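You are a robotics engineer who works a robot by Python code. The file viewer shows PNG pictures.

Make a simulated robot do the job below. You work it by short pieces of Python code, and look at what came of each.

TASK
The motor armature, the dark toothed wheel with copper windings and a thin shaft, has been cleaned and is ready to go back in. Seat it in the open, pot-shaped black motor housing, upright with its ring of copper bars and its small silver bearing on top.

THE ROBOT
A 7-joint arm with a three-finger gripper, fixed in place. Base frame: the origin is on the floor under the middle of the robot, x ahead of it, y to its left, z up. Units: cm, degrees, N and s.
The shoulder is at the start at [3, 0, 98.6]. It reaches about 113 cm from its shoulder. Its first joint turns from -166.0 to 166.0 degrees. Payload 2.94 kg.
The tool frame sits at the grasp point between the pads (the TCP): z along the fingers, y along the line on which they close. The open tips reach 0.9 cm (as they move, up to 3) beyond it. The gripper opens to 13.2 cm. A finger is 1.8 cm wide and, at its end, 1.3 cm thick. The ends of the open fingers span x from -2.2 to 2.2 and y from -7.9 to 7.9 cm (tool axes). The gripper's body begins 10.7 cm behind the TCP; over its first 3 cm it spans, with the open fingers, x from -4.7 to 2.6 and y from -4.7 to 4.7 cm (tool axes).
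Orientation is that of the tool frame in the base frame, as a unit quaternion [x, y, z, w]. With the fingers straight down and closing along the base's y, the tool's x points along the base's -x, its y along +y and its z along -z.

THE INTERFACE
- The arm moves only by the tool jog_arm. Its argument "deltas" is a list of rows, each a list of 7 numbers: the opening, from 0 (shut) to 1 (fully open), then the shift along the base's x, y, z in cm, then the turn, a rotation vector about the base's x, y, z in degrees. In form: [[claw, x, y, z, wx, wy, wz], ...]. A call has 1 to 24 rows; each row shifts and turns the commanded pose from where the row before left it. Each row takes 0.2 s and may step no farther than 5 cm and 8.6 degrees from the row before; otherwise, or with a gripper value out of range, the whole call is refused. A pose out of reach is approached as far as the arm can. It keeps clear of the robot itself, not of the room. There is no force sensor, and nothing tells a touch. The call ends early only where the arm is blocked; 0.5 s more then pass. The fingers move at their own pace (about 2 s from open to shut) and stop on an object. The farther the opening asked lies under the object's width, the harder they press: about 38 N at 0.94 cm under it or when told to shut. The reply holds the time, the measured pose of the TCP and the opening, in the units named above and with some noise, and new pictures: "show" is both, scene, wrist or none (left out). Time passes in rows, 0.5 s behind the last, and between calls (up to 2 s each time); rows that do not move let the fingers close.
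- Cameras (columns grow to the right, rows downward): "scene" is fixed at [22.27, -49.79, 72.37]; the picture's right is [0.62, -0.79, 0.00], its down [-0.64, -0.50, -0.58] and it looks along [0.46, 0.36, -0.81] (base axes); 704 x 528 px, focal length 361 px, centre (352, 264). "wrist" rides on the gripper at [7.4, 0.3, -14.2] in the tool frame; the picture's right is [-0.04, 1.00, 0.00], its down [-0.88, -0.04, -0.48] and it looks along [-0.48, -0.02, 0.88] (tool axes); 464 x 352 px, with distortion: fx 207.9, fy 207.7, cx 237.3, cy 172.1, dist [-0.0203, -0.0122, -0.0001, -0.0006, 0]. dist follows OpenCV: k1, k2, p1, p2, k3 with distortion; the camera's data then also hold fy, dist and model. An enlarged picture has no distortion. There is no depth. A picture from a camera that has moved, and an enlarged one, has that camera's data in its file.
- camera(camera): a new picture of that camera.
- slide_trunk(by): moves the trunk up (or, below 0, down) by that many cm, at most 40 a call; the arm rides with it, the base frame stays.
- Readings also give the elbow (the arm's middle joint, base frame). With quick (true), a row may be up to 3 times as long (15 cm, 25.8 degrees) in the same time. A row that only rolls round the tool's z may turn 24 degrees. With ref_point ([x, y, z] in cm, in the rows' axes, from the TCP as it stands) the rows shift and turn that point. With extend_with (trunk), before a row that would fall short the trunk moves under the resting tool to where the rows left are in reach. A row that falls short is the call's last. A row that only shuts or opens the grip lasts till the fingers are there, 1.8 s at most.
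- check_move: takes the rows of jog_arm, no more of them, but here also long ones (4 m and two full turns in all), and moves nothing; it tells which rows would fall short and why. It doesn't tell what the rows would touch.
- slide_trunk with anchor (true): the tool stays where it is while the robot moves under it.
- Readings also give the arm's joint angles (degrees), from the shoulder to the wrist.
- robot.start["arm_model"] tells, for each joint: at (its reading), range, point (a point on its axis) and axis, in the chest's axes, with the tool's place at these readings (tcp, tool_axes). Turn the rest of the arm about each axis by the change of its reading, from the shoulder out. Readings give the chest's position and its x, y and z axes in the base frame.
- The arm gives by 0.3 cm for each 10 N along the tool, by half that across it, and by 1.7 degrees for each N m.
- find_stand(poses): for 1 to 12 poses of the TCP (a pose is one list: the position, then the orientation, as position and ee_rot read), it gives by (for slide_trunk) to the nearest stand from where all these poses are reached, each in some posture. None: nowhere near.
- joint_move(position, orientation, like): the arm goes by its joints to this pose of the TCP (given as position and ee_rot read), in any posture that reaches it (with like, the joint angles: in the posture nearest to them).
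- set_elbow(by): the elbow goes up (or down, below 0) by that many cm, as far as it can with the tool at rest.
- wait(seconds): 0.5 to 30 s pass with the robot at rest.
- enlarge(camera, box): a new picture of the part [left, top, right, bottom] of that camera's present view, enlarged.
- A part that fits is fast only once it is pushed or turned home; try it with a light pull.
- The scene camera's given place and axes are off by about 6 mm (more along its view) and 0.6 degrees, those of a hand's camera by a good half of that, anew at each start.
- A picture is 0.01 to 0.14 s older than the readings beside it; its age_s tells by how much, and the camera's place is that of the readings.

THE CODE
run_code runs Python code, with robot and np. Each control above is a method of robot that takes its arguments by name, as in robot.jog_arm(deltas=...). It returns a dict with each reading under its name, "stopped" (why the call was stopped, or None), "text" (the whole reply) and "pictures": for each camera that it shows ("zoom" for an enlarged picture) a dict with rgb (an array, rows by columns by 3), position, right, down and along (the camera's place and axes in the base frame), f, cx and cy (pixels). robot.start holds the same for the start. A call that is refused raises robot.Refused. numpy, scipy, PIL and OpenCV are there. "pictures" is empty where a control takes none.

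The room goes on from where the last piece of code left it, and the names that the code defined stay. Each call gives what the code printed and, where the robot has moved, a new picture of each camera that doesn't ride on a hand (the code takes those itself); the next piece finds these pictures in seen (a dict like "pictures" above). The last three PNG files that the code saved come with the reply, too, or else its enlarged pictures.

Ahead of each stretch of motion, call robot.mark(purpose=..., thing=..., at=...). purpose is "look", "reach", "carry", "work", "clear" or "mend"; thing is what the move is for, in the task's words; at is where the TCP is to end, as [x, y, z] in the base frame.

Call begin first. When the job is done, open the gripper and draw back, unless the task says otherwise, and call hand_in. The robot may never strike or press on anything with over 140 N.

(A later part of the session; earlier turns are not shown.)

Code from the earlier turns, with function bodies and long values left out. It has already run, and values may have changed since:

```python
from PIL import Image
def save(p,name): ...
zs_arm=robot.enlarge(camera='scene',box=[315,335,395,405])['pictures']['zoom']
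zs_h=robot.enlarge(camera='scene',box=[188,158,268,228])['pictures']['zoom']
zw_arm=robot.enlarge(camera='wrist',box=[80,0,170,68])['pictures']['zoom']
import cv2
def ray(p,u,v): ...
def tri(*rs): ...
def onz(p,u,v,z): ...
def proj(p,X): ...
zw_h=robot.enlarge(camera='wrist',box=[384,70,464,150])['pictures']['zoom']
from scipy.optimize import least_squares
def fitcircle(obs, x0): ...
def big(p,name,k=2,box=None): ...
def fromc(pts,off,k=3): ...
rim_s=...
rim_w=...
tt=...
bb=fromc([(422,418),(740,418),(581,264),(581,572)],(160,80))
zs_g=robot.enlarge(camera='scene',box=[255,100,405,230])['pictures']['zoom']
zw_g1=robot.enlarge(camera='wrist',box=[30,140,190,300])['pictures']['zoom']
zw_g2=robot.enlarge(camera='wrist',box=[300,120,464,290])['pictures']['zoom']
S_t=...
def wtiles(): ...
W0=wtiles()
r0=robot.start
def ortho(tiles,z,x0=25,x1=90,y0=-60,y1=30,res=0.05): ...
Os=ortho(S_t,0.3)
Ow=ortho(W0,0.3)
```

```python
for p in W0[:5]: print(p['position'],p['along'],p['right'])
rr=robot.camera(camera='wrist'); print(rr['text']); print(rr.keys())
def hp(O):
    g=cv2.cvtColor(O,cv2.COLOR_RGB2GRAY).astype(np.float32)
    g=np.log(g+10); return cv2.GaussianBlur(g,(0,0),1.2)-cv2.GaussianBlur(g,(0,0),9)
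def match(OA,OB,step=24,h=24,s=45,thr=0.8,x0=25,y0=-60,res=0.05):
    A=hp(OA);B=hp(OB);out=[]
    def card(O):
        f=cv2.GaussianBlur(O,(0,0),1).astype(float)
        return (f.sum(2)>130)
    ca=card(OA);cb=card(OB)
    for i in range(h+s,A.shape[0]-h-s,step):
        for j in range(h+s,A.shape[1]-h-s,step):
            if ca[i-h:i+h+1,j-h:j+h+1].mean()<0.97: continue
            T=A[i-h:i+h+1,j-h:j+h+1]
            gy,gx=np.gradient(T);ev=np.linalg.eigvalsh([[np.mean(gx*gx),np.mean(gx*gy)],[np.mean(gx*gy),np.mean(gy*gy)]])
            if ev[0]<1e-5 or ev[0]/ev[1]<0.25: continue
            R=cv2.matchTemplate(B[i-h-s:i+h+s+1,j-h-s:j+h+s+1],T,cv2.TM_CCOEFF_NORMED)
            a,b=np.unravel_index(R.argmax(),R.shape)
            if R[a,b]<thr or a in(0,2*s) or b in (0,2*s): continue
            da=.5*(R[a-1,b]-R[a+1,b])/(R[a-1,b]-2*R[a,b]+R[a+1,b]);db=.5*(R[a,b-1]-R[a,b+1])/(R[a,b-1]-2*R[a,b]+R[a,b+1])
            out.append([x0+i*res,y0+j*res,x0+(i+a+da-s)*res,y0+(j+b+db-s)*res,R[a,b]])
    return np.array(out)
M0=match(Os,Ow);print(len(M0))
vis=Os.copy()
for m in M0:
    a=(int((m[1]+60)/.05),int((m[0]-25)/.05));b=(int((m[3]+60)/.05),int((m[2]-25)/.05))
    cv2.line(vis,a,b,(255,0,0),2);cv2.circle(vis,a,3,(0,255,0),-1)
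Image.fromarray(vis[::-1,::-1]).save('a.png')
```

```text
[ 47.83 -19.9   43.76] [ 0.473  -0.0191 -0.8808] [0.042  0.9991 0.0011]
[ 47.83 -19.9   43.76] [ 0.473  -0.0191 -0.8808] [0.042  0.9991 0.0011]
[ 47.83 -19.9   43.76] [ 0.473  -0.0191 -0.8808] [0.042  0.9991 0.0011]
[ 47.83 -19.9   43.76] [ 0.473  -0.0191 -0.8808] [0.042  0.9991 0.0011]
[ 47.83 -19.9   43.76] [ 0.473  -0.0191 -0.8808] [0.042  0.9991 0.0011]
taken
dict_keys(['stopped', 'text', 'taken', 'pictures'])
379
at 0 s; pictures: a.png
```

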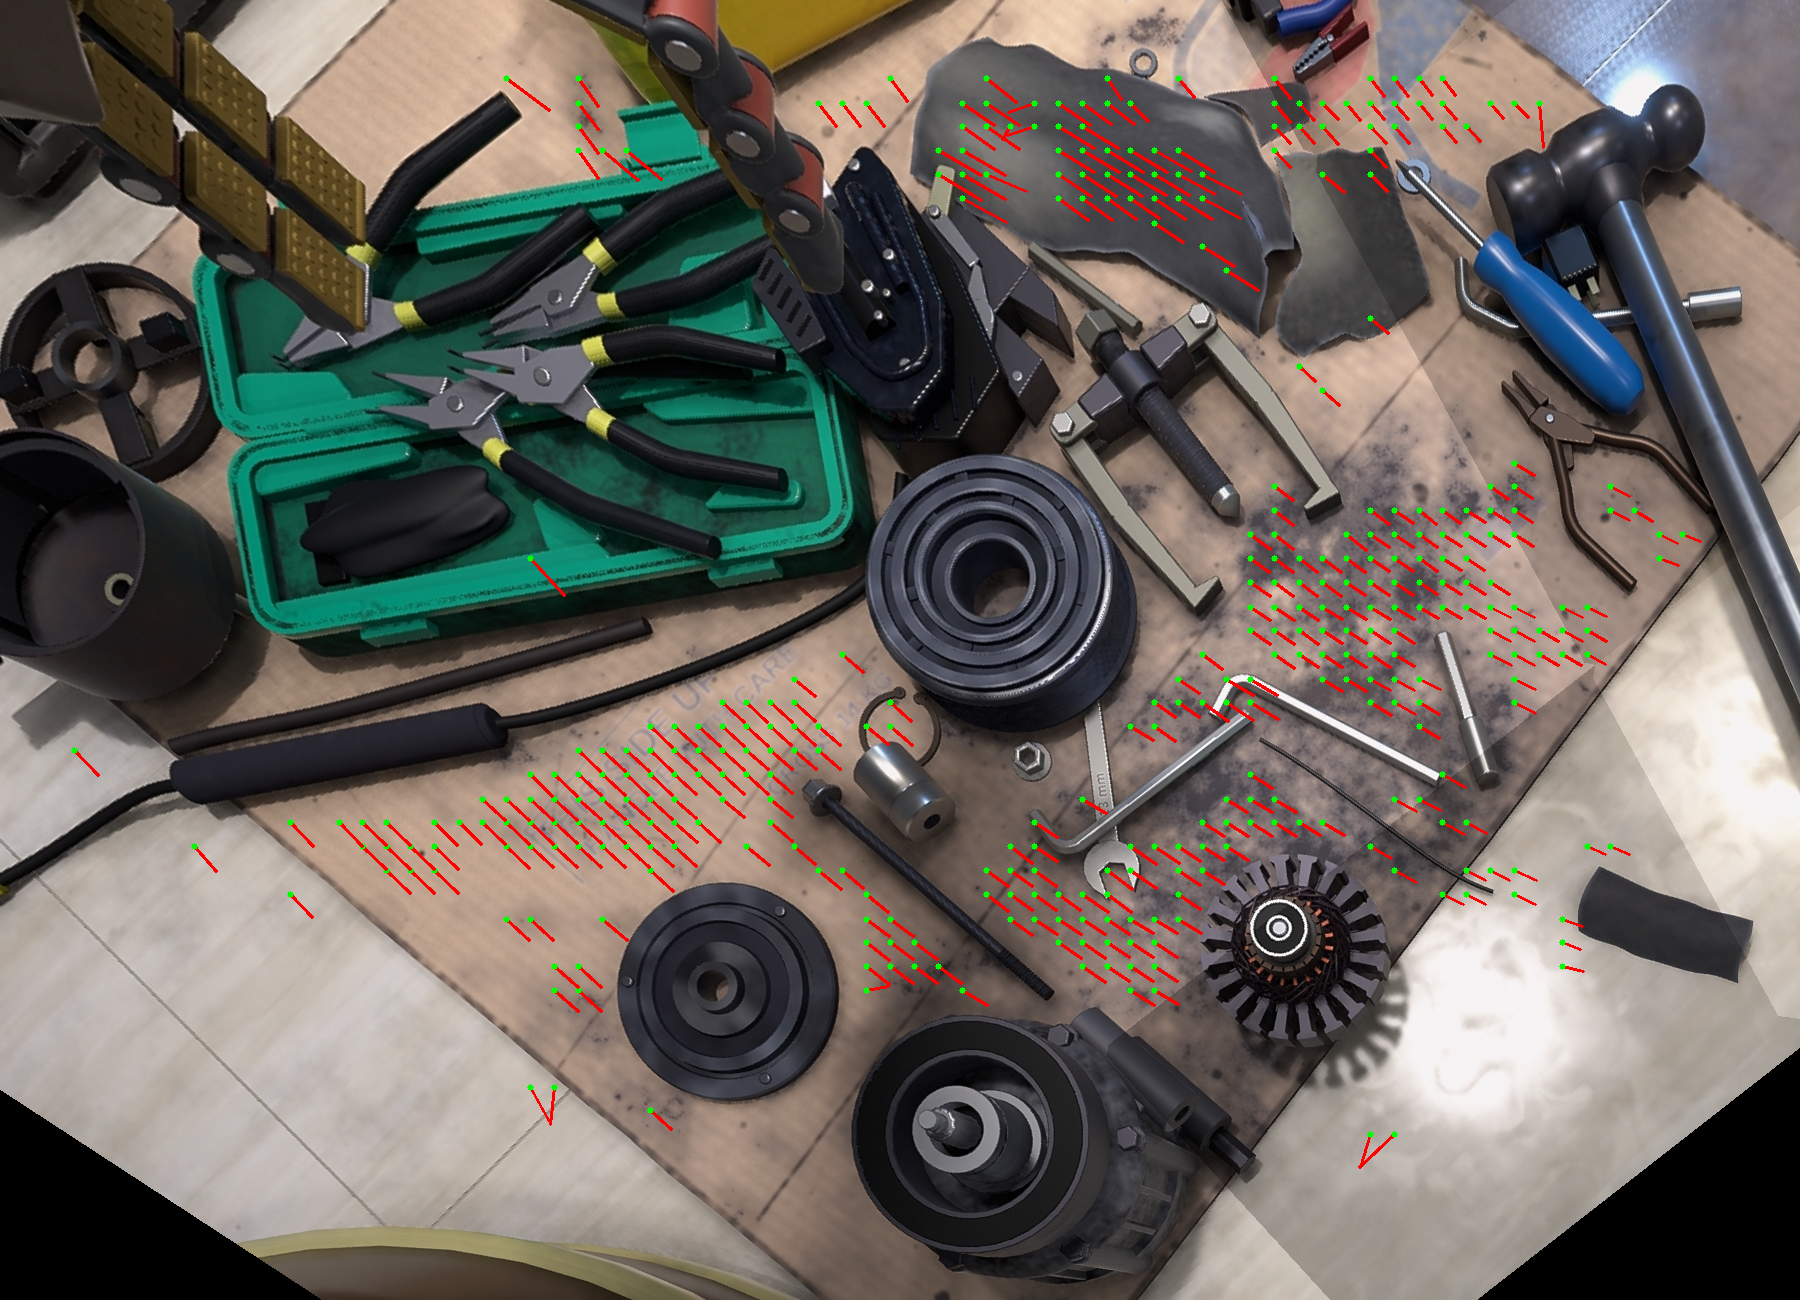

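```python
from scipy.spatial.transform import Rotation as Rot
def camR(p):
    R=np.stack([p['right'],p['down'],p['along']],1).astype(float); U,_,V=np.linalg.svd(R); return U@V
def corr(p,c,e=None):
    R=camR(p); q=dict(p); R2=R@Rot.from_rotvec(np.radians(c[3:6])).as_matrix()
    pos=np.array(p['position'])+R@c[:3]
    if e is not None:
        R2=Rot.from_rotvec(np.radians(e[3:6])).as_matrix()@R2; pos=pos+e[:3]
    q['position']=pos;q['right'],q['down'],q['along']=R2.T; return q
def ncoord(p,P):
    X=(P-p['position'])@camR(p); return X/X[:,2:3]
def hit(p,n,z):
    d=n@camR(p).T; return p['position']+d*((z-p['position'][2])/d[:,2])[:,None]
sp=S_t[0]
def prep(M,ps,pw,z=0.3):
    return ncoord(ps,np.c_[M[:,:2],np.full(len(M),z)]),ncoord(pw,np.c_[M[:,2:4],np.full(len(M),z)])
ns0,nw0=prep(M0,sp,W0[0])
keep=~((M0[:,0]>73)&(M0[:,1]<-14)&(M0[:,1]>-42))
ns0,nw0=ns0[keep],nw0[keep]
T0=np.array(r0['position']);R0=Rot.from_quat(r0['ee_rot']).as_matrix()
f2=lambda pts:fromc(pts,(0,0),2)
tips_s=f2([(402,725),(461,686),(483,660),(541,621)]);tips_w=f2([(210,52),(198,137),(192,177),(180,245)])
tips1_w=f2([(667,66),(689,147)])
def resid(x):
    cs,cw,zc=x[:6],x[6:12],x[12]
    a=hit(corr(sp,cs),ns0,zc);b=hit(corr(W0[0],cw),nw0,zc)
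    r=[((a-b)[:,:2]/0.05).ravel()]
    return np.concatenate(r)
def prior(x):
    return np.r_[x[:3]/[.4,.4,.7],x[3:6]/.4,x[6:9]/.25,x[9:12]/.25,(x[12]-0.4)/0.2]
x=np.zeros(13);x[12]=.4
s=least_squares(lambda x:np.r_[resid(x),prior(x)],x,loss='soft_l1');x=s.x
g=np.linalg.norm(resid(x).reshape(-1,2),axis=1)<2;print(g.mean());ns0,nw0=ns0[g],nw0[g]
s=least_squares(lambda x:np.r_[resid(x),prior(x)],x);x=s.x;print(x.round(2),np.std(resid(x))*.05)
cs,cw=x[:6],x[6:12]
S=lambda p:corr(p,cs);Wc=lambda p:corr(p,cw)
for a,b in zip(tips_s,tips_w):
    X,e=tri(ray(S(zs_g),*a),ray(Wc(zw_g2),*b));print('tip',((X-T0)@R0).round(2),np.round(e,2))
print('top',tri(ray(S(zs_arm),353.5,218.5),ray(Wc(zw_arm),176.5,68)))
print('bush',tri(ray(S(zs_h),370,287),ray(Wc(zw_h),286.5,191.5)))
print(fitcircle([(S(zs_h),rim_s),(Wc(zw_h),rim_w)],[56,16,10,5]))
```

```text
0.9871794871794872
[-0.02 -0.08  4.68 -0.96 -0.04 -0.31 -0.25 -1.23  1.7  -0.25 -0.41 -0.05
  2.03] 0.09080002925051256
tip [3.24 5.5  1.26] [0.02 0.02]
tip [1.48 5.69 1.66] [0.05 0.05]
tip [0.84 5.6  1.37] [0.02 0.02]
tip [-0.87  5.69  1.67] [0.08 0.08]
top (array([ 41.04038814, -35.83156776,   9.60213412]), [np.float64(0.024319000283182502), np.float64(0.024319000283175345)])
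bush (array([56.87385098, 15.77165241,  4.42846817]), [np.float64(0.02813102714980819), np.float64(0.028131027149808)])
(array([56.97282131, 16.05880164,  7.84540908,  4.68910981]), array([ 0.  ,  0.02,  0.05,  0.05,  0.07,  0.02, -0.01, -0.04, -0.07,
       -0.03,  0.03,  0.07,  0.12,  0.09,  0.07,  0.09,  0.05, -0.  ,
       -0.06, -0.05, -0.03, -0.04, -0.05, -0.06, -0.1 , -0.06, -0.05,
       -0.  ,  0.04,  0.05, -0.02, -0.04, -0.04,  0.  ,  0.03,  0.02,
       -0.06, -0.09]))
at 0 s; pictures: none, as the robot has not moved
```

```python
def showres(a,b,name,k=20):
    vis=Os.copy()
    for m,n in zip(a,b):
        n=m+(n-m)*k
        A=(int((m[1]+60)/.05),int((m[0]-25)/.05));B=(int((n[1]+60)/.05),int((n[0]-25)/.05))
        cv2.line(vis,A,B,(255,0,0),2);cv2.circle(vis,A,3,(0,255,0),-1)
    Image.fromarray(vis[::-1,::-1]).save(name)
showres(hit(corr(sp,cs),ns0,x[12]),hit(corr(W0[0],cw),nw0,x[12]),'a.png')
for p in W0+S_t: print({k:v for k,v in p.items() if k in('f','fy','cx','cy','dist')},p['rgb'].shape)
```

```text
{'f': 496.2, 'cx': 658.8, 'cy': 481.4} (354, 464, 3)
{'f': 557.8, 'cx': 682.7, 'cy': 258.6} (354, 464, 3)
{'f': 545.6, 'cx': 677.9, 'cy': 14.0} (354, 464, 3)
{'f': 588.1, 'cx': 398.3, 'cy': 508.0} (354, 464, 3)
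{'f': 609.7, 'cx': 400.0, 'cy': 261.1} (354, 464, 3)
{'f': 606.3, 'cx': 400.1, 'cy': 7.2} (354, 464, 3)
{'f': 589.5, 'cx': 92.9, 'cy': 508.3} (354, 464, 3)
{'f': 609.7, 'cx': 92.1, 'cy': 261.2} (354, 464, 3)
{'f': 606.7, 'cx': 91.9, 'cy': 7.2} (354, 464, 3)
{'f': 512.7, 'cx': -175.5, 'cy': 486.8} (354, 464, 3)
{'f': 564.0, 'cx': -192.7, 'cy': 259.0} (354, 464, 3)
{'f': 553.1, 'cx': -188.7, 'cy': 13.1} (354, 464, 3)
{'f': 1444.4, 'cx': 848.0, 'cy': 536.0} (528, 704, 3)
{'f': 1444.4, 'cx': 848.0, 'cy': 96.0} (528, 704, 3)
{'f': 1444.4, 'cx': 848.0, 'cy': -344.0} (528, 704, 3)
{'f': 1444.4, 'cx': 248.0, 'cy': 536.0} (528, 704, 3)
{'f': 1444.4, 'cx': 248.0, 'cy': 96.0} (528, 704, 3)
{'f': 1444.4, 'cx': 248.0, 'cy': -344.0} (528, 704, 3)
{'f': 1444.4, 'cx': -352.0, 'cy': 536.0} (528, 704, 3)
{'f': 1444.4, 'cx': -352.0, 'cy': 96.0} (528, 704, 3)
{'f': 1444.4, 'cx': -352.0, 'cy': -344.0} (528, 704, 3)
at 0 s; pictures: a.png
```

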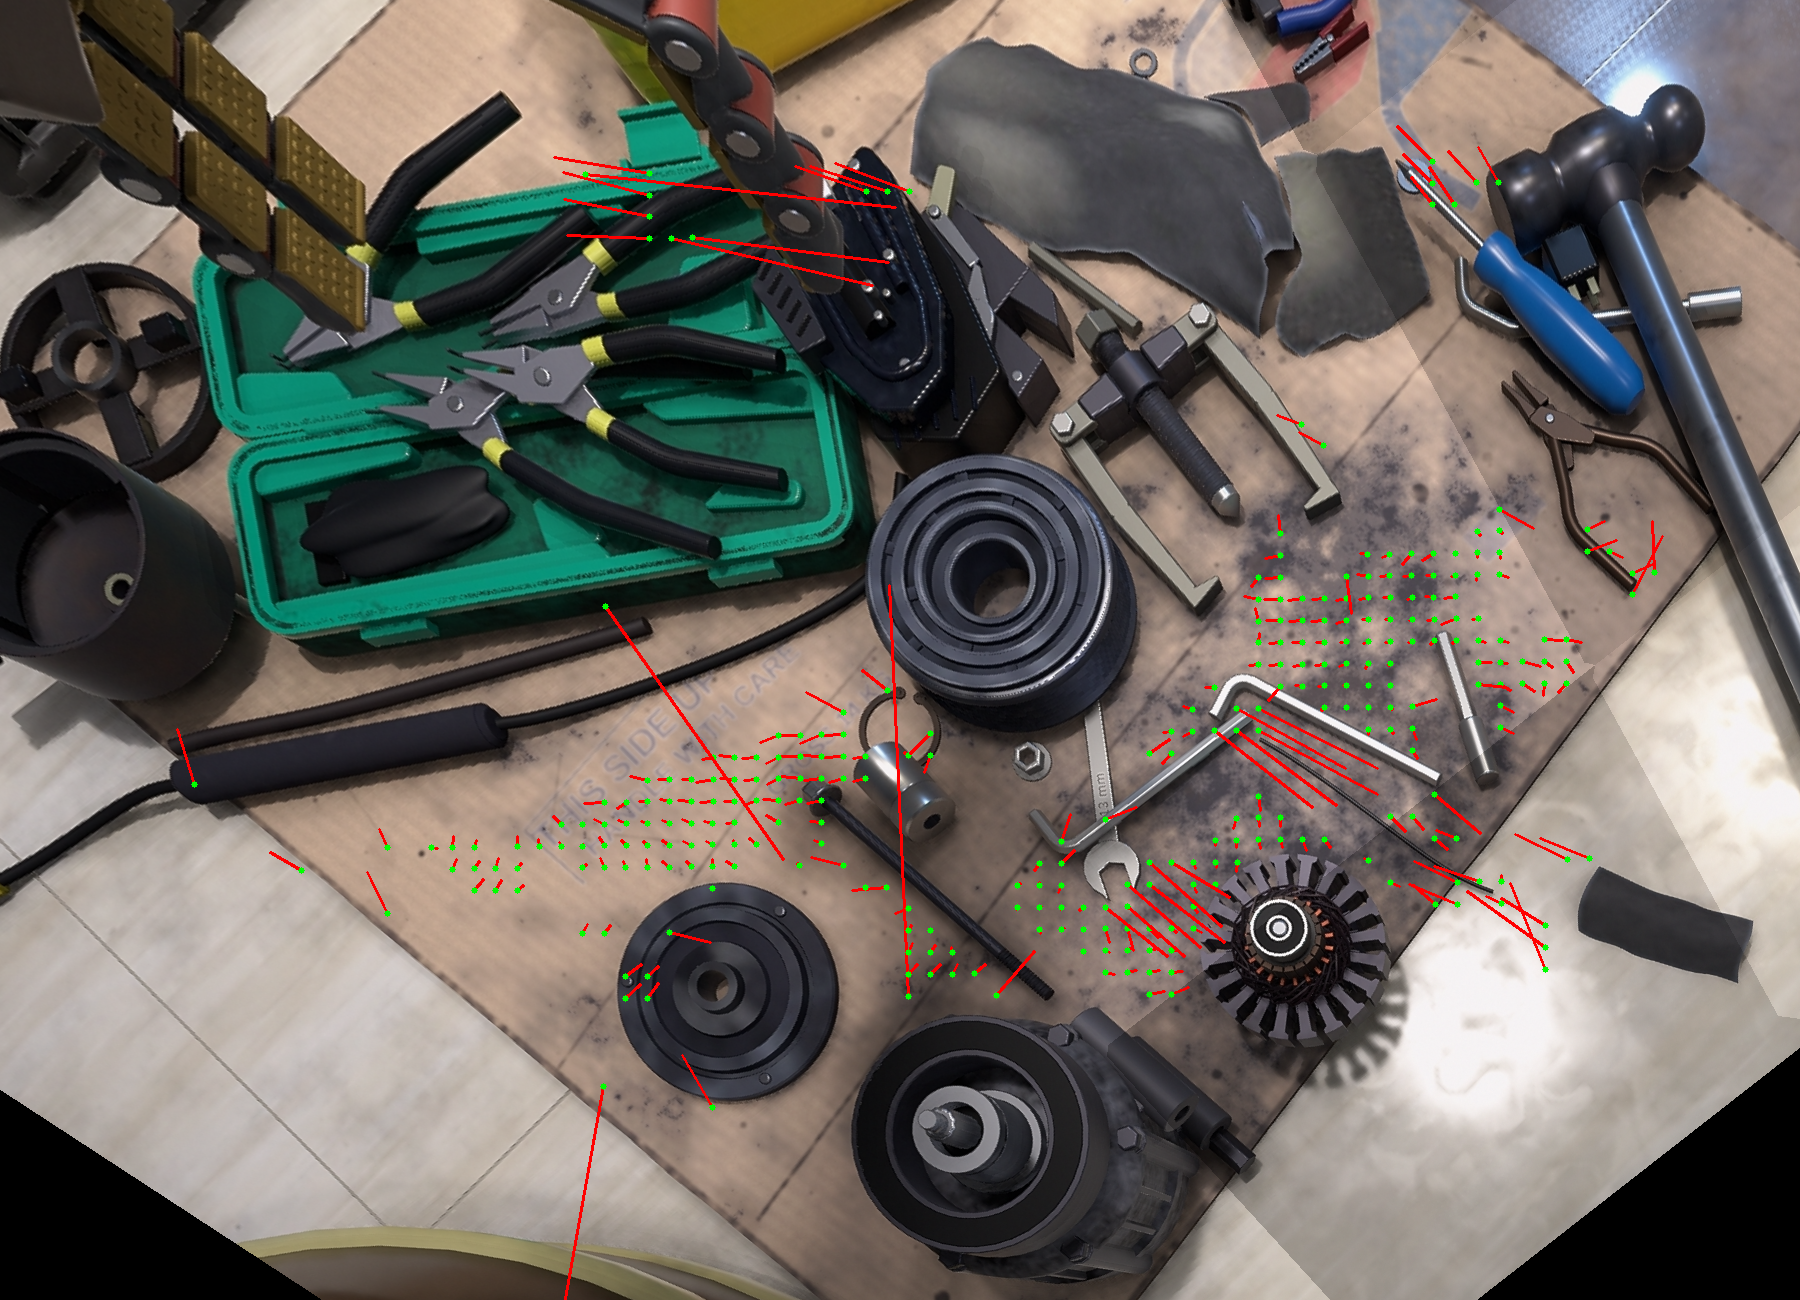

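```python
ns0,nw0=prep(M0,sp,W0[0]);ns0,nw0=ns0[keep],nw0[keep]
def resid(x):
    cs,cw,zc=x[:6],x[6:12],x[12]
    a=hit(corr(sp,cs),ns0,zc)
    return ((ncoord(corr(W0[0],cw),a)-nw0)[:,:2]/0.002).ravel()
x=np.zeros(13);x[12]=.4
s=least_squares(lambda x:np.r_[resid(x),prior(x)],x,loss='cauchy');x=s.x
for th in (1.5,.7,.45):
    g=np.linalg.norm(resid(x).reshape(-1,2),axis=1)<th;print(g.mean());ns0,nw0=ns0[g],nw0[g]
    s=least_squares(lambda x:np.r_[resid(x)*2,prior(x)],x);x=s.x;print(x.round(2),np.std(resid(x))*.002*50)
cs,cw=x[:6],x[6:12]
for a,b in zip(tips_s,tips_w):
    X,e=tri(ray(S(zs_g),*a),ray(Wc(zw_g2),*b));print('tip',((X-T0)@R0).round(2),np.round(e,2))
print('top',tri(ray(S(zs_arm),353.5,218.5),ray(Wc(zw_arm),176.5,68)))
print('bush',tri(ray(S(zs_h),370,287),ray(Wc(zw_h),286.5,191.5)))
print(fitcircle([(S(zs_h),rim_s),(Wc(zw_h),rim_w)],[56,16,10,5]))
showres(hit(corr(sp,cs),ns0,x[12]),hit(corr(W0[0],cw),nw0,x[12]),'a.png')
```

```text
0.8814102564102564
[ 0.5   0.23 -0.25 -0.43 -0.25 -0.22  0.21 -0.09  0.04 -0.14 -0.12  0.21
  0.47] 0.024977584657234167
0.9345454545454546
[ 0.49  0.24 -0.24 -0.39 -0.25 -0.23  0.21 -0.08  0.04 -0.19 -0.07  0.24
  0.47] 0.014511439550747199
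0.9571984435797666
[ 0.49  0.25 -0.23 -0.38 -0.25 -0.22  0.21 -0.08  0.04 -0.2  -0.06  0.24
  0.47] 0.011902565324689229
tip [2.52 6.77 0.8 ] [0.05 0.05]
tip [0.59 6.94 1.17] [0.02 0.02]
tip [-0.09  6.81  0.82] [0.07 0.07]
tip [-1.88  6.85  1.  ] [0. 0.]
top (array([ 40.6501542 , -36.50842362,   8.59665973]), [np.float64(0.015414020945439333), np.float64(0.015414020945442555)])
bush (array([58.10566894, 20.15303263,  3.00211636]), [np.float64(0.016279764231843963), np.float64(0.016279764231856113)])
(array([58.23605379, 20.51648502,  6.68213787,  5.18174739]), array([-0.03,  0.  ,  0.05,  0.08,  0.11,  0.05,  0.01, -0.05, -0.1 ,
       -0.07, -0.02,  0.04,  0.1 ,  0.08,  0.08,  0.11,  0.07,  0.01,
       -0.07, -0.07, -0.07, -0.01, -0.02, -0.03, -0.08, -0.05, -0.04,
       -0.01,  0.03,  0.05, -0.01, -0.04, -0.05, -0.  ,  0.04,  0.03,
       -0.05, -0.06]))
at 0 s; pictures: a.png
```

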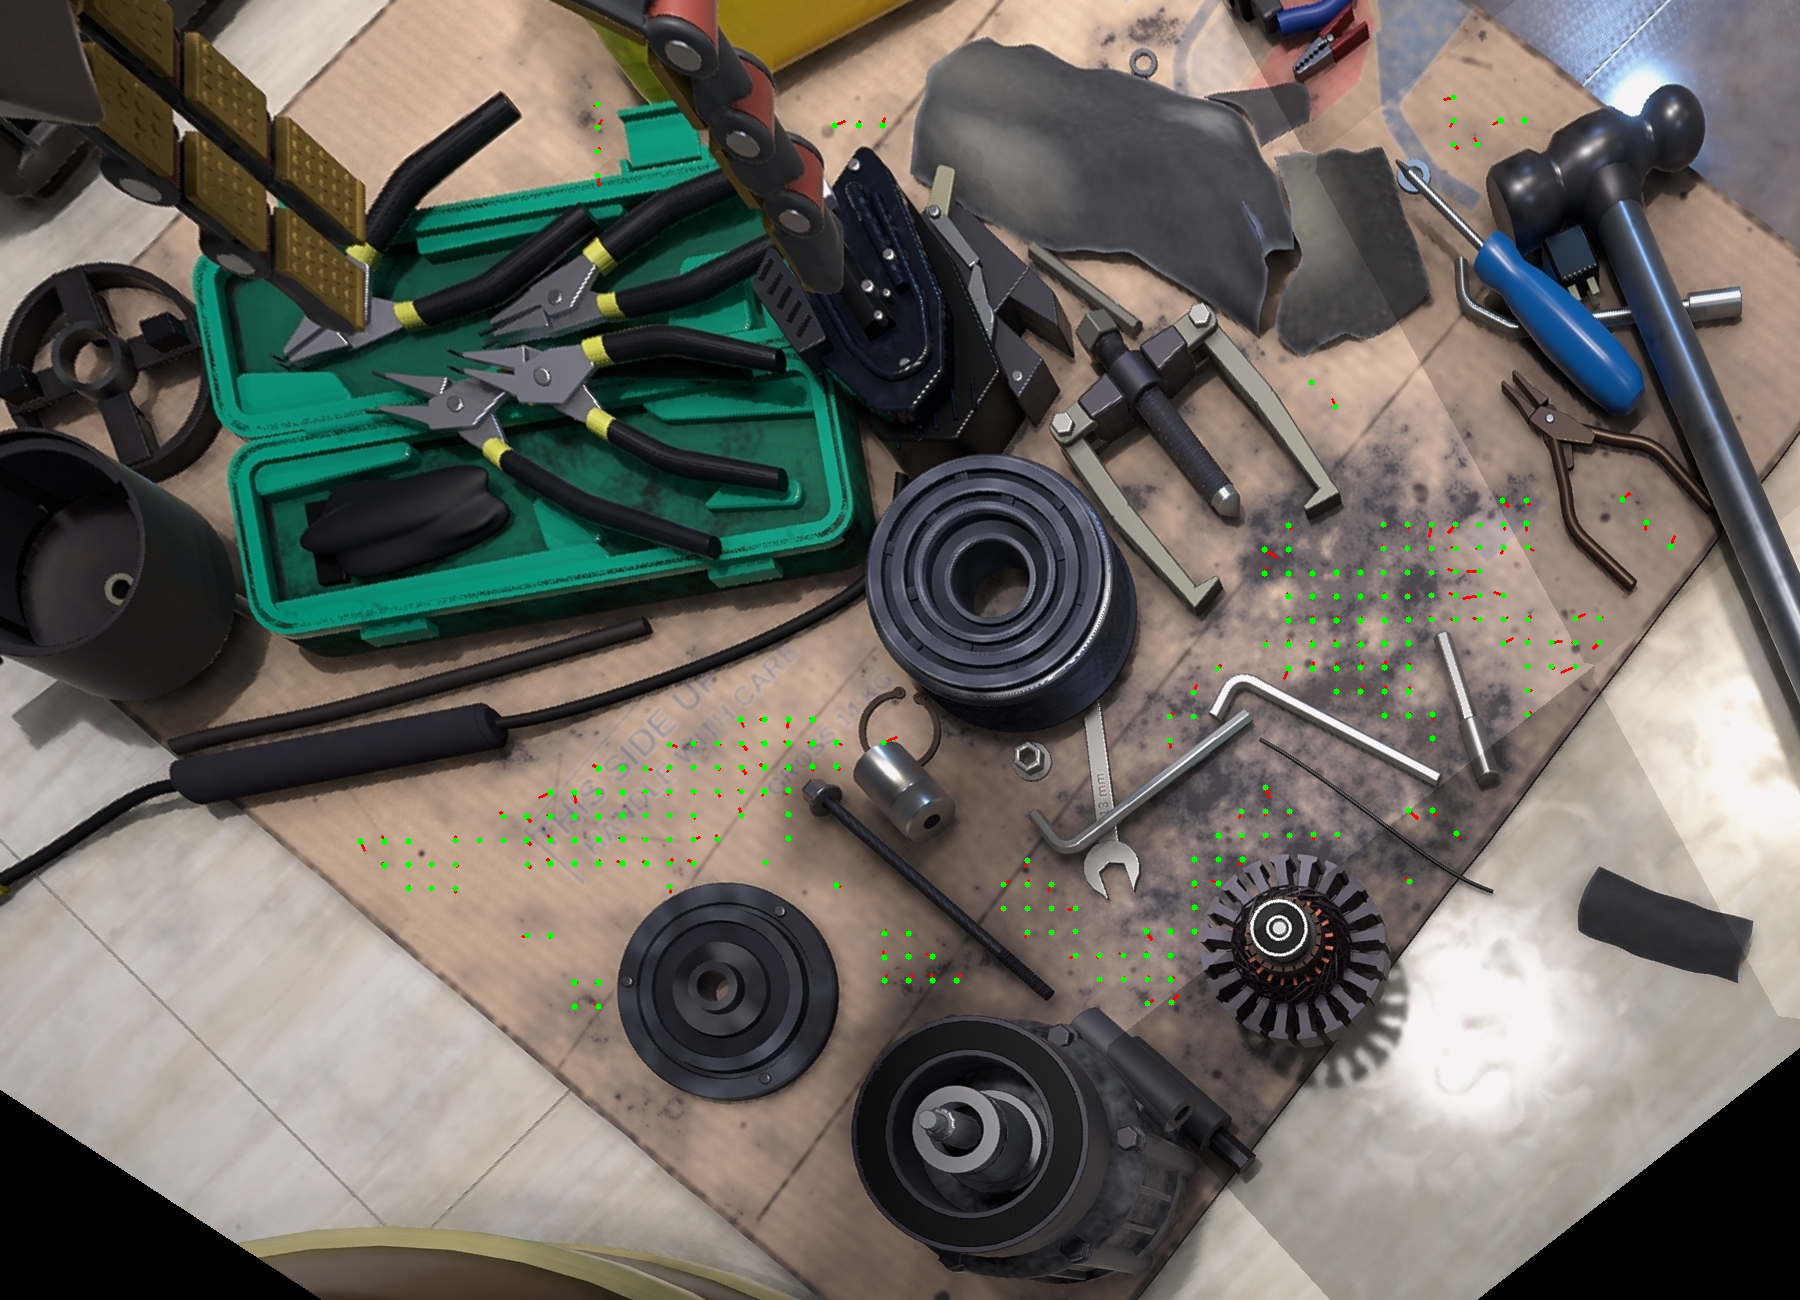

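```python
def fit3(obs,x0,fix=None):
    def res(x):
        n=np.array([x[4],x[5],1.]);n/=np.linalg.norm(n);c=x[:3];out=[]
        for p,pts in obs:
            for u,v in pts:
                o,d=ray(p,u,v);t=((c-o)@n)/(d@n);out.append((np.linalg.norm(o+t*d-c)-x[3])*50/t)
        return np.array(out)
    s=least_squares(res,x0);return s.x.round(3),np.std(s.fun).round(3)
print('rim',fit3([(S(zs_h),rim_s),(Wc(zw_h),rim_w)],[58,20,6.7,5,0,0]))
big(zw_arm,'a.png',3)
def overlay(p,circs,name,k=2,box=None,g=.55):
    a=((p['rgb']/255.)**g*255).astype(np.uint8)
    a=cv2.resize(a,None,fx=k,fy=k,interpolation=cv2.INTER_CUBIC)
    for c in circs:
        C=np.array(c[:3]);r=c[3];n=np.array([c[4],c[5],1.]) if len(c)>4 else np.array([0,0,1.]);n/=np.linalg.norm(n)
        e1=np.cross([0,1,0],n);e1/=np.linalg.norm(e1);e2=np.cross(n,e1)
        t=np.linspace(0,2*np.pi,90,endpoint=False);uv=(proj(p,C+r*(np.outer(np.cos(t),e1)+np.outer(np.sin(t),e2)))+.5)*k-.5
        for u,v in uv:
            if abs(u)<5000 and abs(v)<5000: cv2.circle(a,(int(round(u)),int(round(v))),1,(255,0,0),-1)
    im=Image.fromarray(a)
    if box: im=im.crop([b*k for b in box])
    im.save(name)
for z in (4,4.5,5,5.5,6):
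    P=np.array([onz(S(zs_arm),u,v,z) for u,v in tt])
    s=least_squares(lambda x:np.hypot(P[:,0]-x[0],P[:,1]-x[1])-x[2],[41,-36,4]); print('teeth',z,s.x.round(2),np.std(s.fun).round(3))
```

```text
rim (array([ 5.8228e+01,  2.0523e+01,  6.6930e+00,  5.1760e+00,  6.0000e-03,
       -3.0000e-03]), np.float64(0.033))
teeth 4 [ 41.12 -36.16   4.36] 0.034
teeth 4.5 [ 40.99 -36.26   4.32] 0.034
teeth 5 [ 40.85 -36.37   4.29] 0.034
teeth 5.5 [ 40.71 -36.47   4.26] 0.033
teeth 6 [ 40.57 -36.57   4.23] 0.033
at 0 s; pictures: a.png
```

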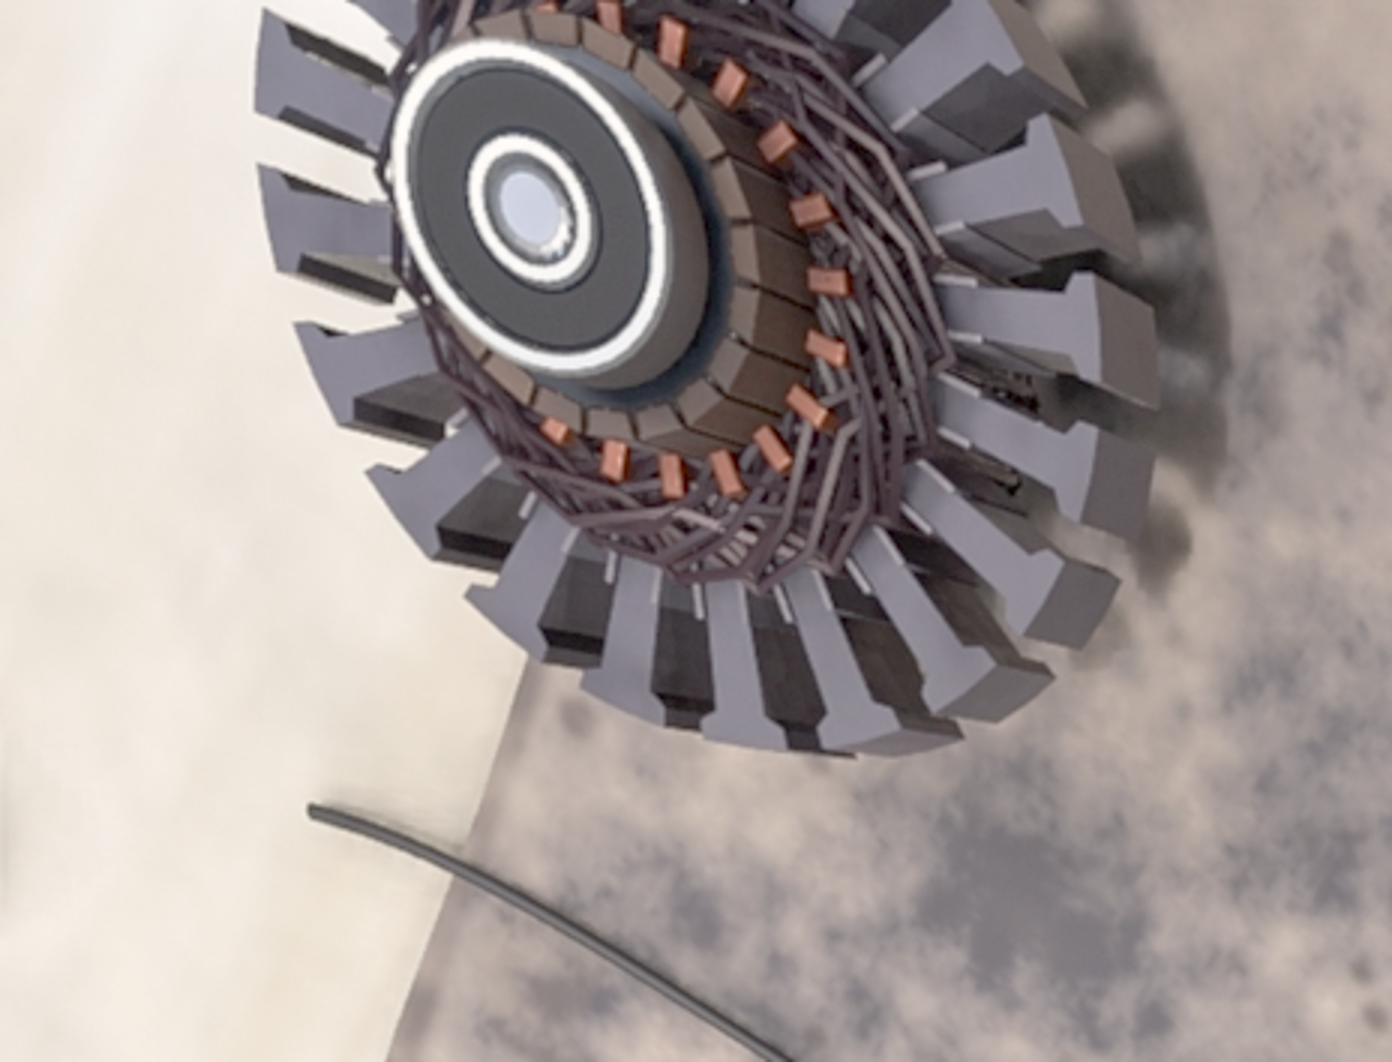

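```python
tw=fromc([(265,8),(254,108),(258,165),(278,270),(294,323),(338,425),(366,470),(432,558),(465,595),(545,660),(580,686),(668,724),(704,740),(790,752),(830,748),(905,732),(935,712),(997,665),(1020,634),(1062,562),(1075,520),(1097,430),(1100,378),(1094,272),(1082,222),(1048,113),(1022,62)],(0,0))
print(fit3([(S(zs_arm),tt),(Wc(zw_arm),tw)],[40.6,-36.5,5.7,4.2,0,0]))
print(fitcircle([(S(zs_arm),tt),(Wc(zw_arm),tw)],[40.6,-36.5,5.7,4.2]))
A=[40.65,-36.51]
cc=[A+[8.55,1.25],A+[7.75,1.25],A+[7.5,1.65],A+[6.4,1.65],A+[5.7,4.25],A+[4.2,4.25]]
overlay(S(zs_arm),cc,'a.png',3,(160,80,540,470));overlay(Wc(zw_arm),cc,'b.png',3)
H=[58.23,20.52]
overlay(S(zs_h),[H+[6.69,5.18],H+[6.1,4.45],H+[3,.65],H+[2,5.18]],'c.png',3,(100,70,540,440))
```

```text
(array([ 4.0675e+01, -3.6488e+01,  5.6190e+00,  4.2570e+00,  6.0000e-03,
        8.0000e-03]), np.float64(0.024))
(array([ 40.6776362 , -36.49152887,   5.61730533,   4.25772274]), array([ 0.01, -0.01, -0.01,  0.01, -0.04, -0.01, -0.  ,  0.01, -0.01,
        0.  ,  0.03,  0.03,  0.02,  0.04,  0.05,  0.03,  0.01, -0.09,
       -0.08, -0.11, -0.02, -0.01, -0.  , -0.  ,  0.02,  0.05,  0.03,
        0.  ,  0.01,  0.01, -0.  ,  0.02,  0.  ,  0.01, -0.02, -0.04,
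       -0.05, -0.04, -0.01, -0.  ,  0.02,  0.04,  0.03,  0.01,  0.02,
        0.02, -0.01, -0.02, -0.01, -0.04, -0.01, -0.04,  0.01,  0.03,
        0.01,  0.05,  0.01,  0.02, -0.01, -0.01, -0.03,  0.  ,  0.01,
        0.03,  0.01,  0.04,  0.01]))
at 0 s; pictures: a.png, b.png, c.png
```

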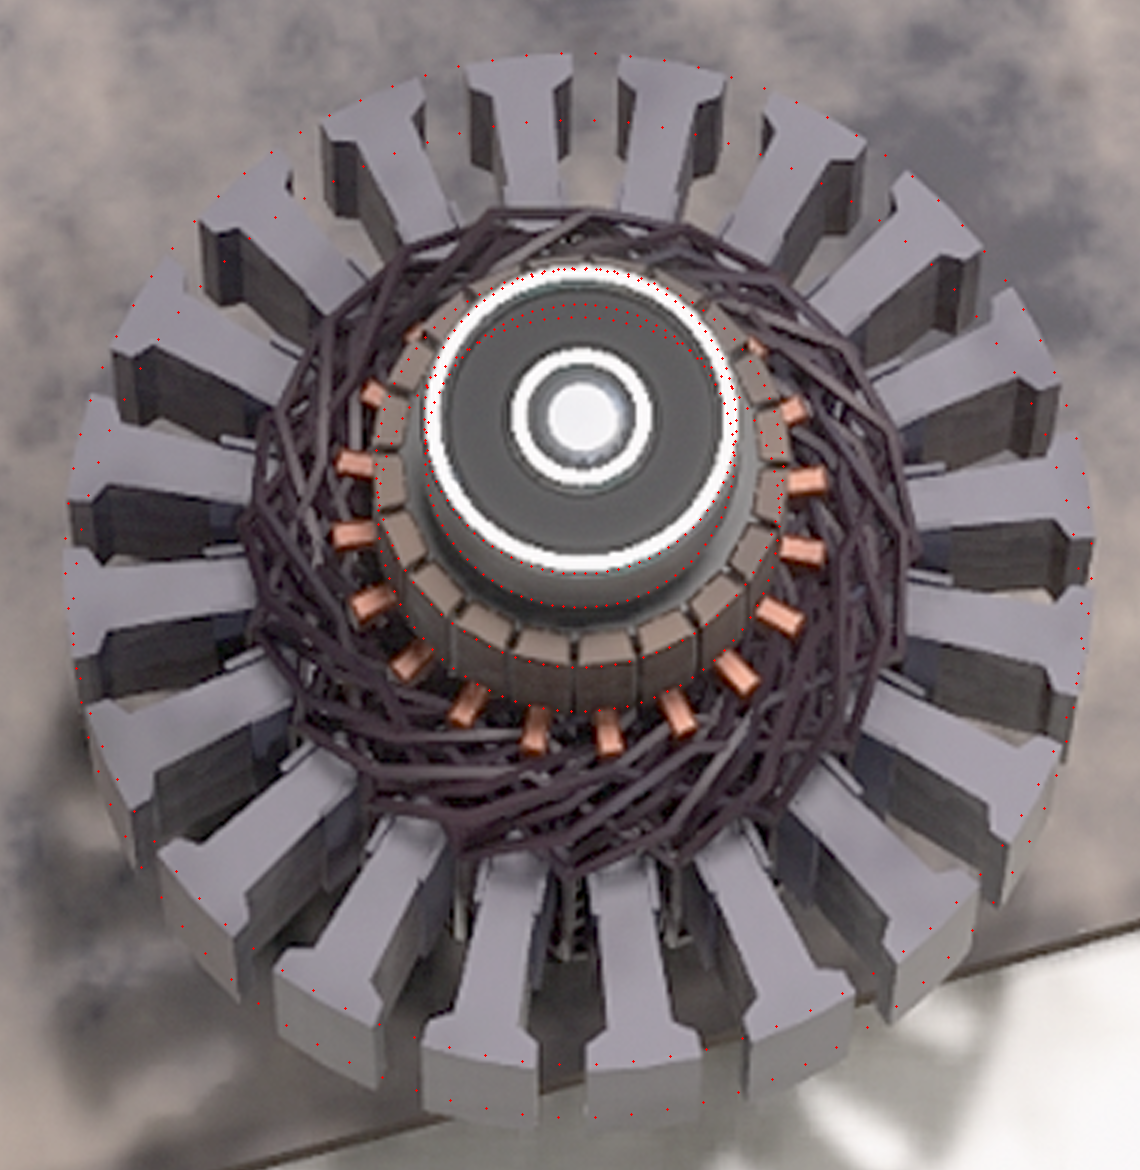

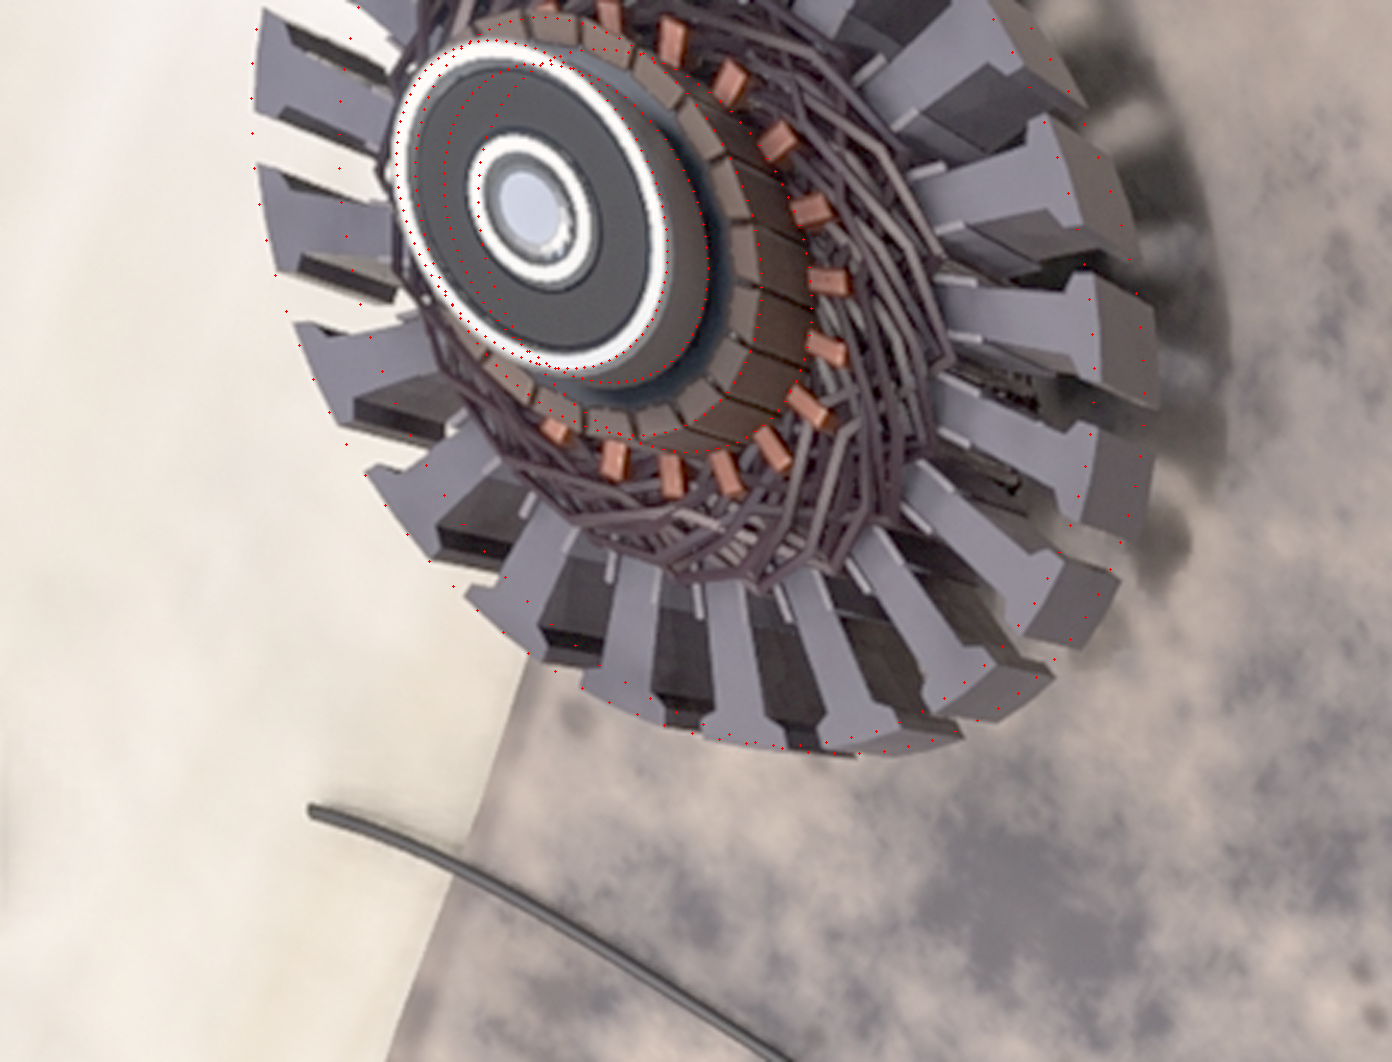

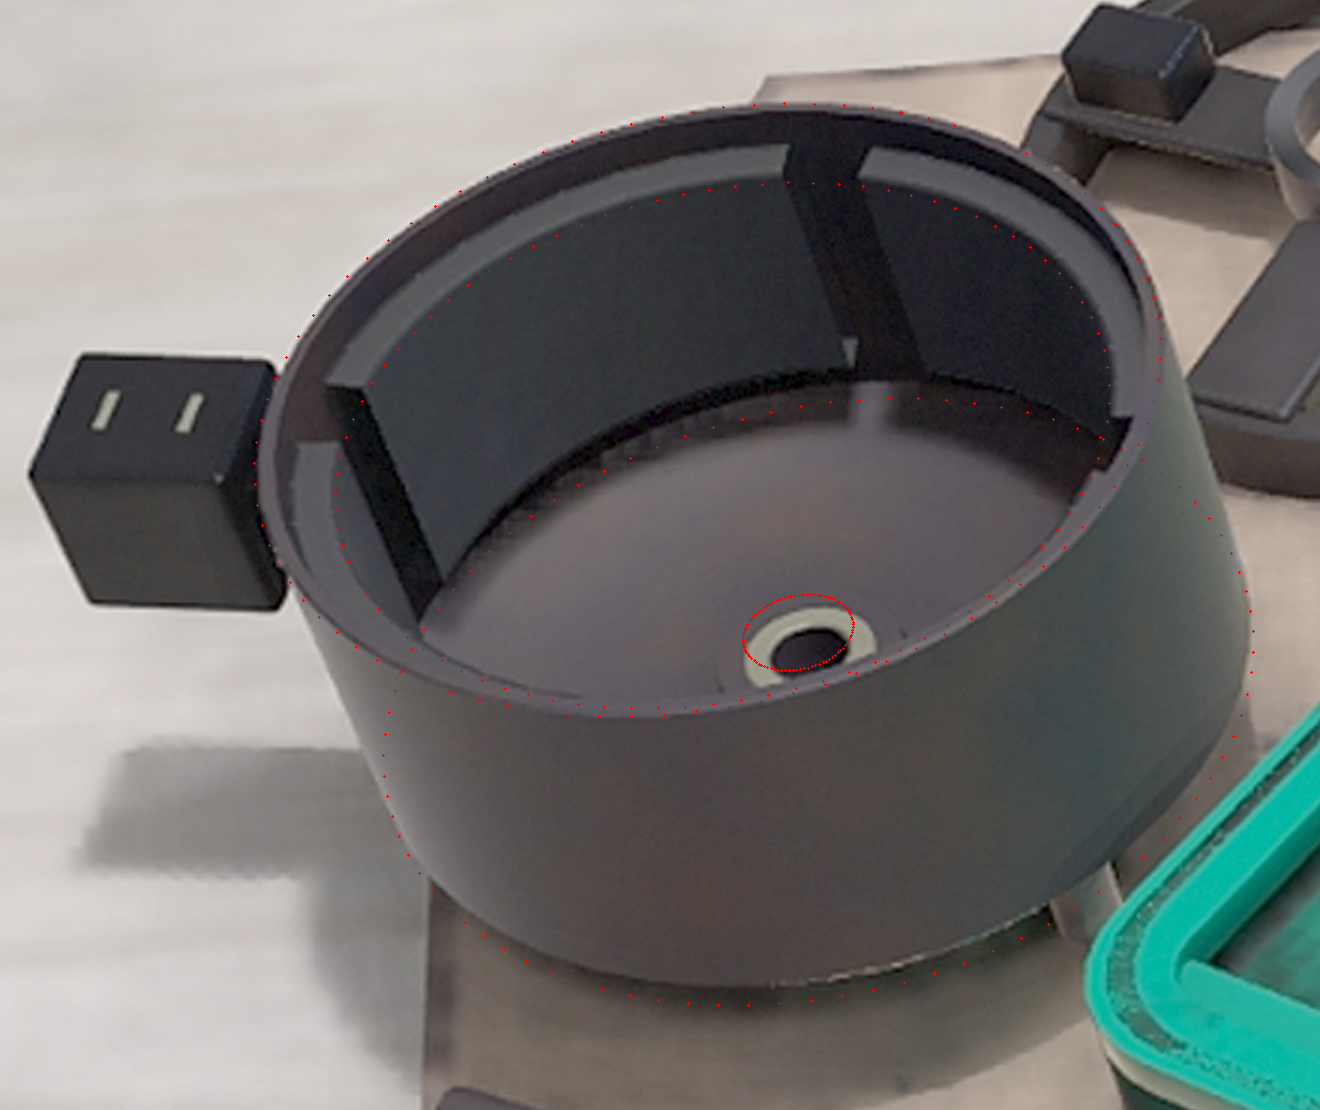

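```python
full=S(robot.start['pictures']['scene'])
print('fan pole foot',onz(full,143,147,3),'crate front',onz(full,270,165,0),onz(full,410,140,0))
for z in (12,16,20): print('compressor top',z,onz(full,265,356,z),onz(full,294,356,z))
print('compressor foot',onz(full,275,385,0.5))
print(robot.check_move(deltas=[[.45,40.67-55.14,-36.5+20.11,16-29.64,0,0,0],[.45,0,0,-6.6,0,0,0],[0,0,0,12,0,0,0],[0,17.5,57,0,0,0,0],[0,0,0,-12.5,0,0,0]])['text'])
print(robot.find_stand(poses=[[40.67,-36.5,9.4,0,1,0,0],[58.2,20.5,9,0,1,0,0],[58.2,20.5,20,0,1,0,0]])['text'])
```

```text
fan pole foot [55.6421129  57.54362664  3.        ] crate front [76.0217737  24.02678934  0.        ] [112.80658903  -2.76911354   0.        ]
compressor top 12 [ 31.09622693 -24.08367717  12.        ] [ 34.21711962 -28.03950491  12.        ]
compressor top 16 [ 30.5144207  -25.82503224  16.        ] [ 33.42867111 -29.51893452  16.        ]
compressor top 20 [ 29.93261448 -27.56638732  20.        ] [ 32.6402226  -30.99836412  20.        ]
compressor foot [ 29.84333005 -24.95589671   0.5       ]
would fall short: row 5 (row 5: joint 2 at its end (1 is at the shoulder); short by 1.2 cm and 0.0 degrees; the last pose is in reach with the trunk moved by -5.0 cm; with extend_with the robot looks for a place from which the rows are in reach)
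by: None
at 0 s; pictures: scene
```

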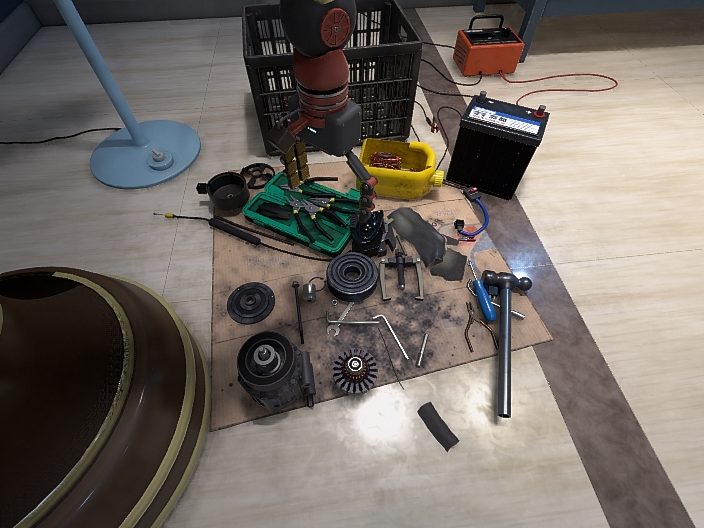

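```python
for ps in ([40.67,-36.5,9.4],[40.67,-36.5,16],[58.2,20.5,9.4],[58.2,20.5,8],[58.2,20.5,12],[58.2,20.5,20]):
    print(ps,robot.find_stand(poses=[ps+[0,1,0,0]])['text'])
am=r0['arm_model']
def fk(q):
    P=np.array(am['tcp'],float);R=np.array(am['tool_axes']).T
    for i in range(6,-1,-1):
        Q=Rot.from_rotvec(np.radians(q[i]-am['at'][i])*np.array(am['axis'][i])/np.linalg.norm(am['axis'][i])).as_matrix()
        P=Q@(P-am['point'][i])+am['point'][i];R=Q@R
    return P,R
def ik(P,chest,R=np.diag([-1,1,-1.])):
    lo,hi=np.array(am['range']).T
    f=lambda q:np.r_[fk(q)[0]+chest-P,Rot.from_matrix(fk(q)[1]@R.T).as_rotvec()*57,1e-3*(q-am['at'])]
    s=least_squares(f,am['at'],bounds=(lo,hi));return s.x.round(1),np.linalg.norm(s.fun[:6]).round(2)
for dz in (0,-4,-5):
    for ps in ([40.67,-36.5,9.4],[58.2,20.5,8.9],[58.2,20.5,7.5],[58.2,20.5,20]):
        print(dz,ps,ik(np.array(ps),np.array([.49,-.15,98.53+dz])))
```

```text
[40.67, -36.5, 9.4] by: 0.0
[40.67, -36.5, 16] by: 0.0
[58.2, 20.5, 9.4] by: None
[58.2, 20.5, 8] by: None
[58.2, 20.5, 12] by: None
[58.2, 20.5, 20] by: 0.0
0 [40.67, -36.5, 9.4] (array([ 44.2, 114.6,   4.4,  46.7,  -0.7,  14.6, -43.5]), np.float64(0.0))
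0 [58.2, 20.5, 8.9] (array([-20.6, 118. ,  15.2,  16.3,   0.3,  30.5,  20.3]), np.float64(1.26))
0 [58.2, 20.5, 7.5] (array([-20.6, 118. ,  16. ,  16.3,   0.3,  29.4,  20.3]), np.float64(2.35))
0 [58.2, 20.5, 20] (array([-20.5, 100. ,   5.9,  56.7,   0.6,  17.7,  20. ]), np.float64(0.0))
-4 [40.67, -36.5, 9.4] (array([ 44.2, 106. ,   7.7,  55.4,  -1. ,  11.2, -43.3]), np.float64(0.0))
-4 [58.2, 20.5, 8.9] (array([-20.6, 115.2,   0.5,  41.2,   0.4,  23.5,  20.2]), np.float64(0.0))
-4 [58.2, 20.5, 7.5] (array([-20.6, 118. ,   1.7,  34.7,   0.4,  25.9,  20.2]), np.float64(0.0))
-4 [58.2, 20.5, 20] (array([-20.5,  93.2,   7.7,  63.3,   0.6,  16.1,  19.9]), np.float64(0.0))
-5 [40.67, -36.5, 9.4] (array([ 44.2, 104.1,   8.3,  57.3,  -1. ,  10.5, -43.2]), np.float64(0.0))
-5 [58.2, 20.5, 8.9] (array([-20.6, 112.6,   1.5,  43.9,   0.5,  22.3,  20.1]), np.float64(0.0))
-5 [58.2, 20.5, 7.5] (array([-20.6, 116.3,   0. ,  40. ,   0.4,  24. ,  20.2]), np.float64(0.0))
-5 [58.2, 20.5, 20] (array([-20.5,  91.6,   8. ,  64.9,   0.6,  15.8,  19.9]), np.float64(0.0))
at 0 s; pictures: scene
```

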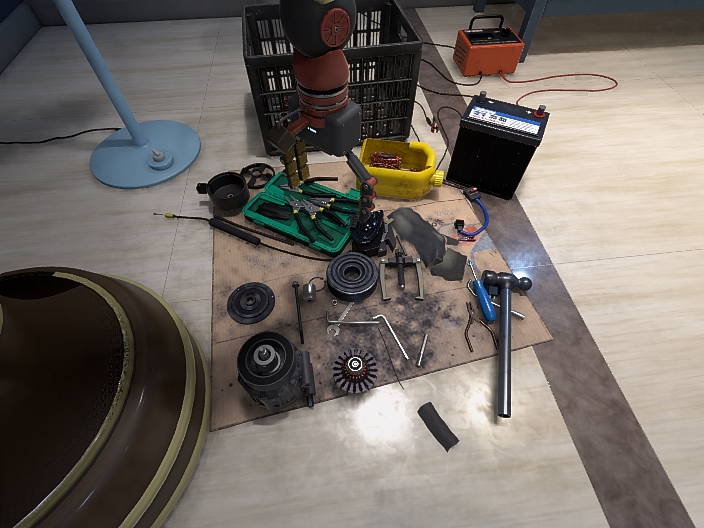

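```python
def smooth(pts,n,g0,g1=None):
    # flowing path through control points (Bezier), eased in time
    pts=np.array(pts,float);k=len(pts)-1
    from math import comb
    u=np.linspace(0,1,400);B=sum(comb(k,i)*((1-u)**(k-i)*u**i)[:,None]*pts[i] for i in range(k+1))
    L=np.r_[0,np.cumsum(np.linalg.norm(np.diff(B,axis=0),axis=1))]
    t=np.linspace(0,1,n+1);s=(1-np.cos(np.pi*t))/2*L[-1]
    P=np.stack([np.interp(s,L,B[:,j]) for j in range(3)],1);D=np.diff(P,axis=0)
    g1=g0 if g1 is None else g1
    G=g0+(g1-g0)*np.minimum(1,t[1:]*1.4)
    return [[float(g)]+d.tolist()+[0,0,0] for g,d in zip(G,D)]
robot.mark(purpose='reach',thing='motor armature',at=[40.67,-36.5,15.5])
r=robot.slide_trunk(by=-5);print(r['text'])
p0=np.array(r['position'])
rows=smooth([p0,[41.5,-35.5,23],[40.67,-36.5,15.5]],11,1,.42)
r=robot.jog_arm(deltas=rows);print(r['text'])
r1=r
W1=wtiles()
w1=robot.camera(camera='wrist')['pictures']['wrist'];big(w1,'a.png',2)
zs1=robot.enlarge(camera='scene',box=[270,270,450,420])['pictures']['zoom'];big(zs1,'b.png',2)
```

```text
clock: 1.2
position: [55.28, -20.19, 24.58]
ee_rot: [0.0, 1.0, 0.001, 0.0]
grip_width: 13.19
joint angles: [21.2, 82.2, 10.5, 77.0, 0.6, 10.1, -21.9]
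elbow: [44.42, -16.05, 91.74]
trunk travel left (down, up): [0.0, 54.0]
chest position: [0.51, -0.26, 93.83]
chest axes: [[1.0, 0.0, -0.0055], [0.0, 1.0, 0.001], [0.0055, -0.001, 1.0]]
clock: 4.6
position: [40.43, -36.45, 15.79]
ee_rot: [-0.001, 1.0, 0.0, -0.001]
grip_width: 5.56
joint angles: [44.1, 92.4, 12.3, 68.3, -1.2, 6.8, -43.1]
elbow: [33.74, -30.22, 83.22]
joints allow a turn about the tool's z of: [220.0, -130.0]
trunk travel left (down, up): [0.0, 54.0]
chest position: [0.41, -0.29, 93.89]
chest axes: [[1.0, 0.0, -0.0043], [0.0, 1.0, 0.0028], [0.0043, -0.0028, 1.0]]
at 5 s; pictures: scene, a.png, b.png
```

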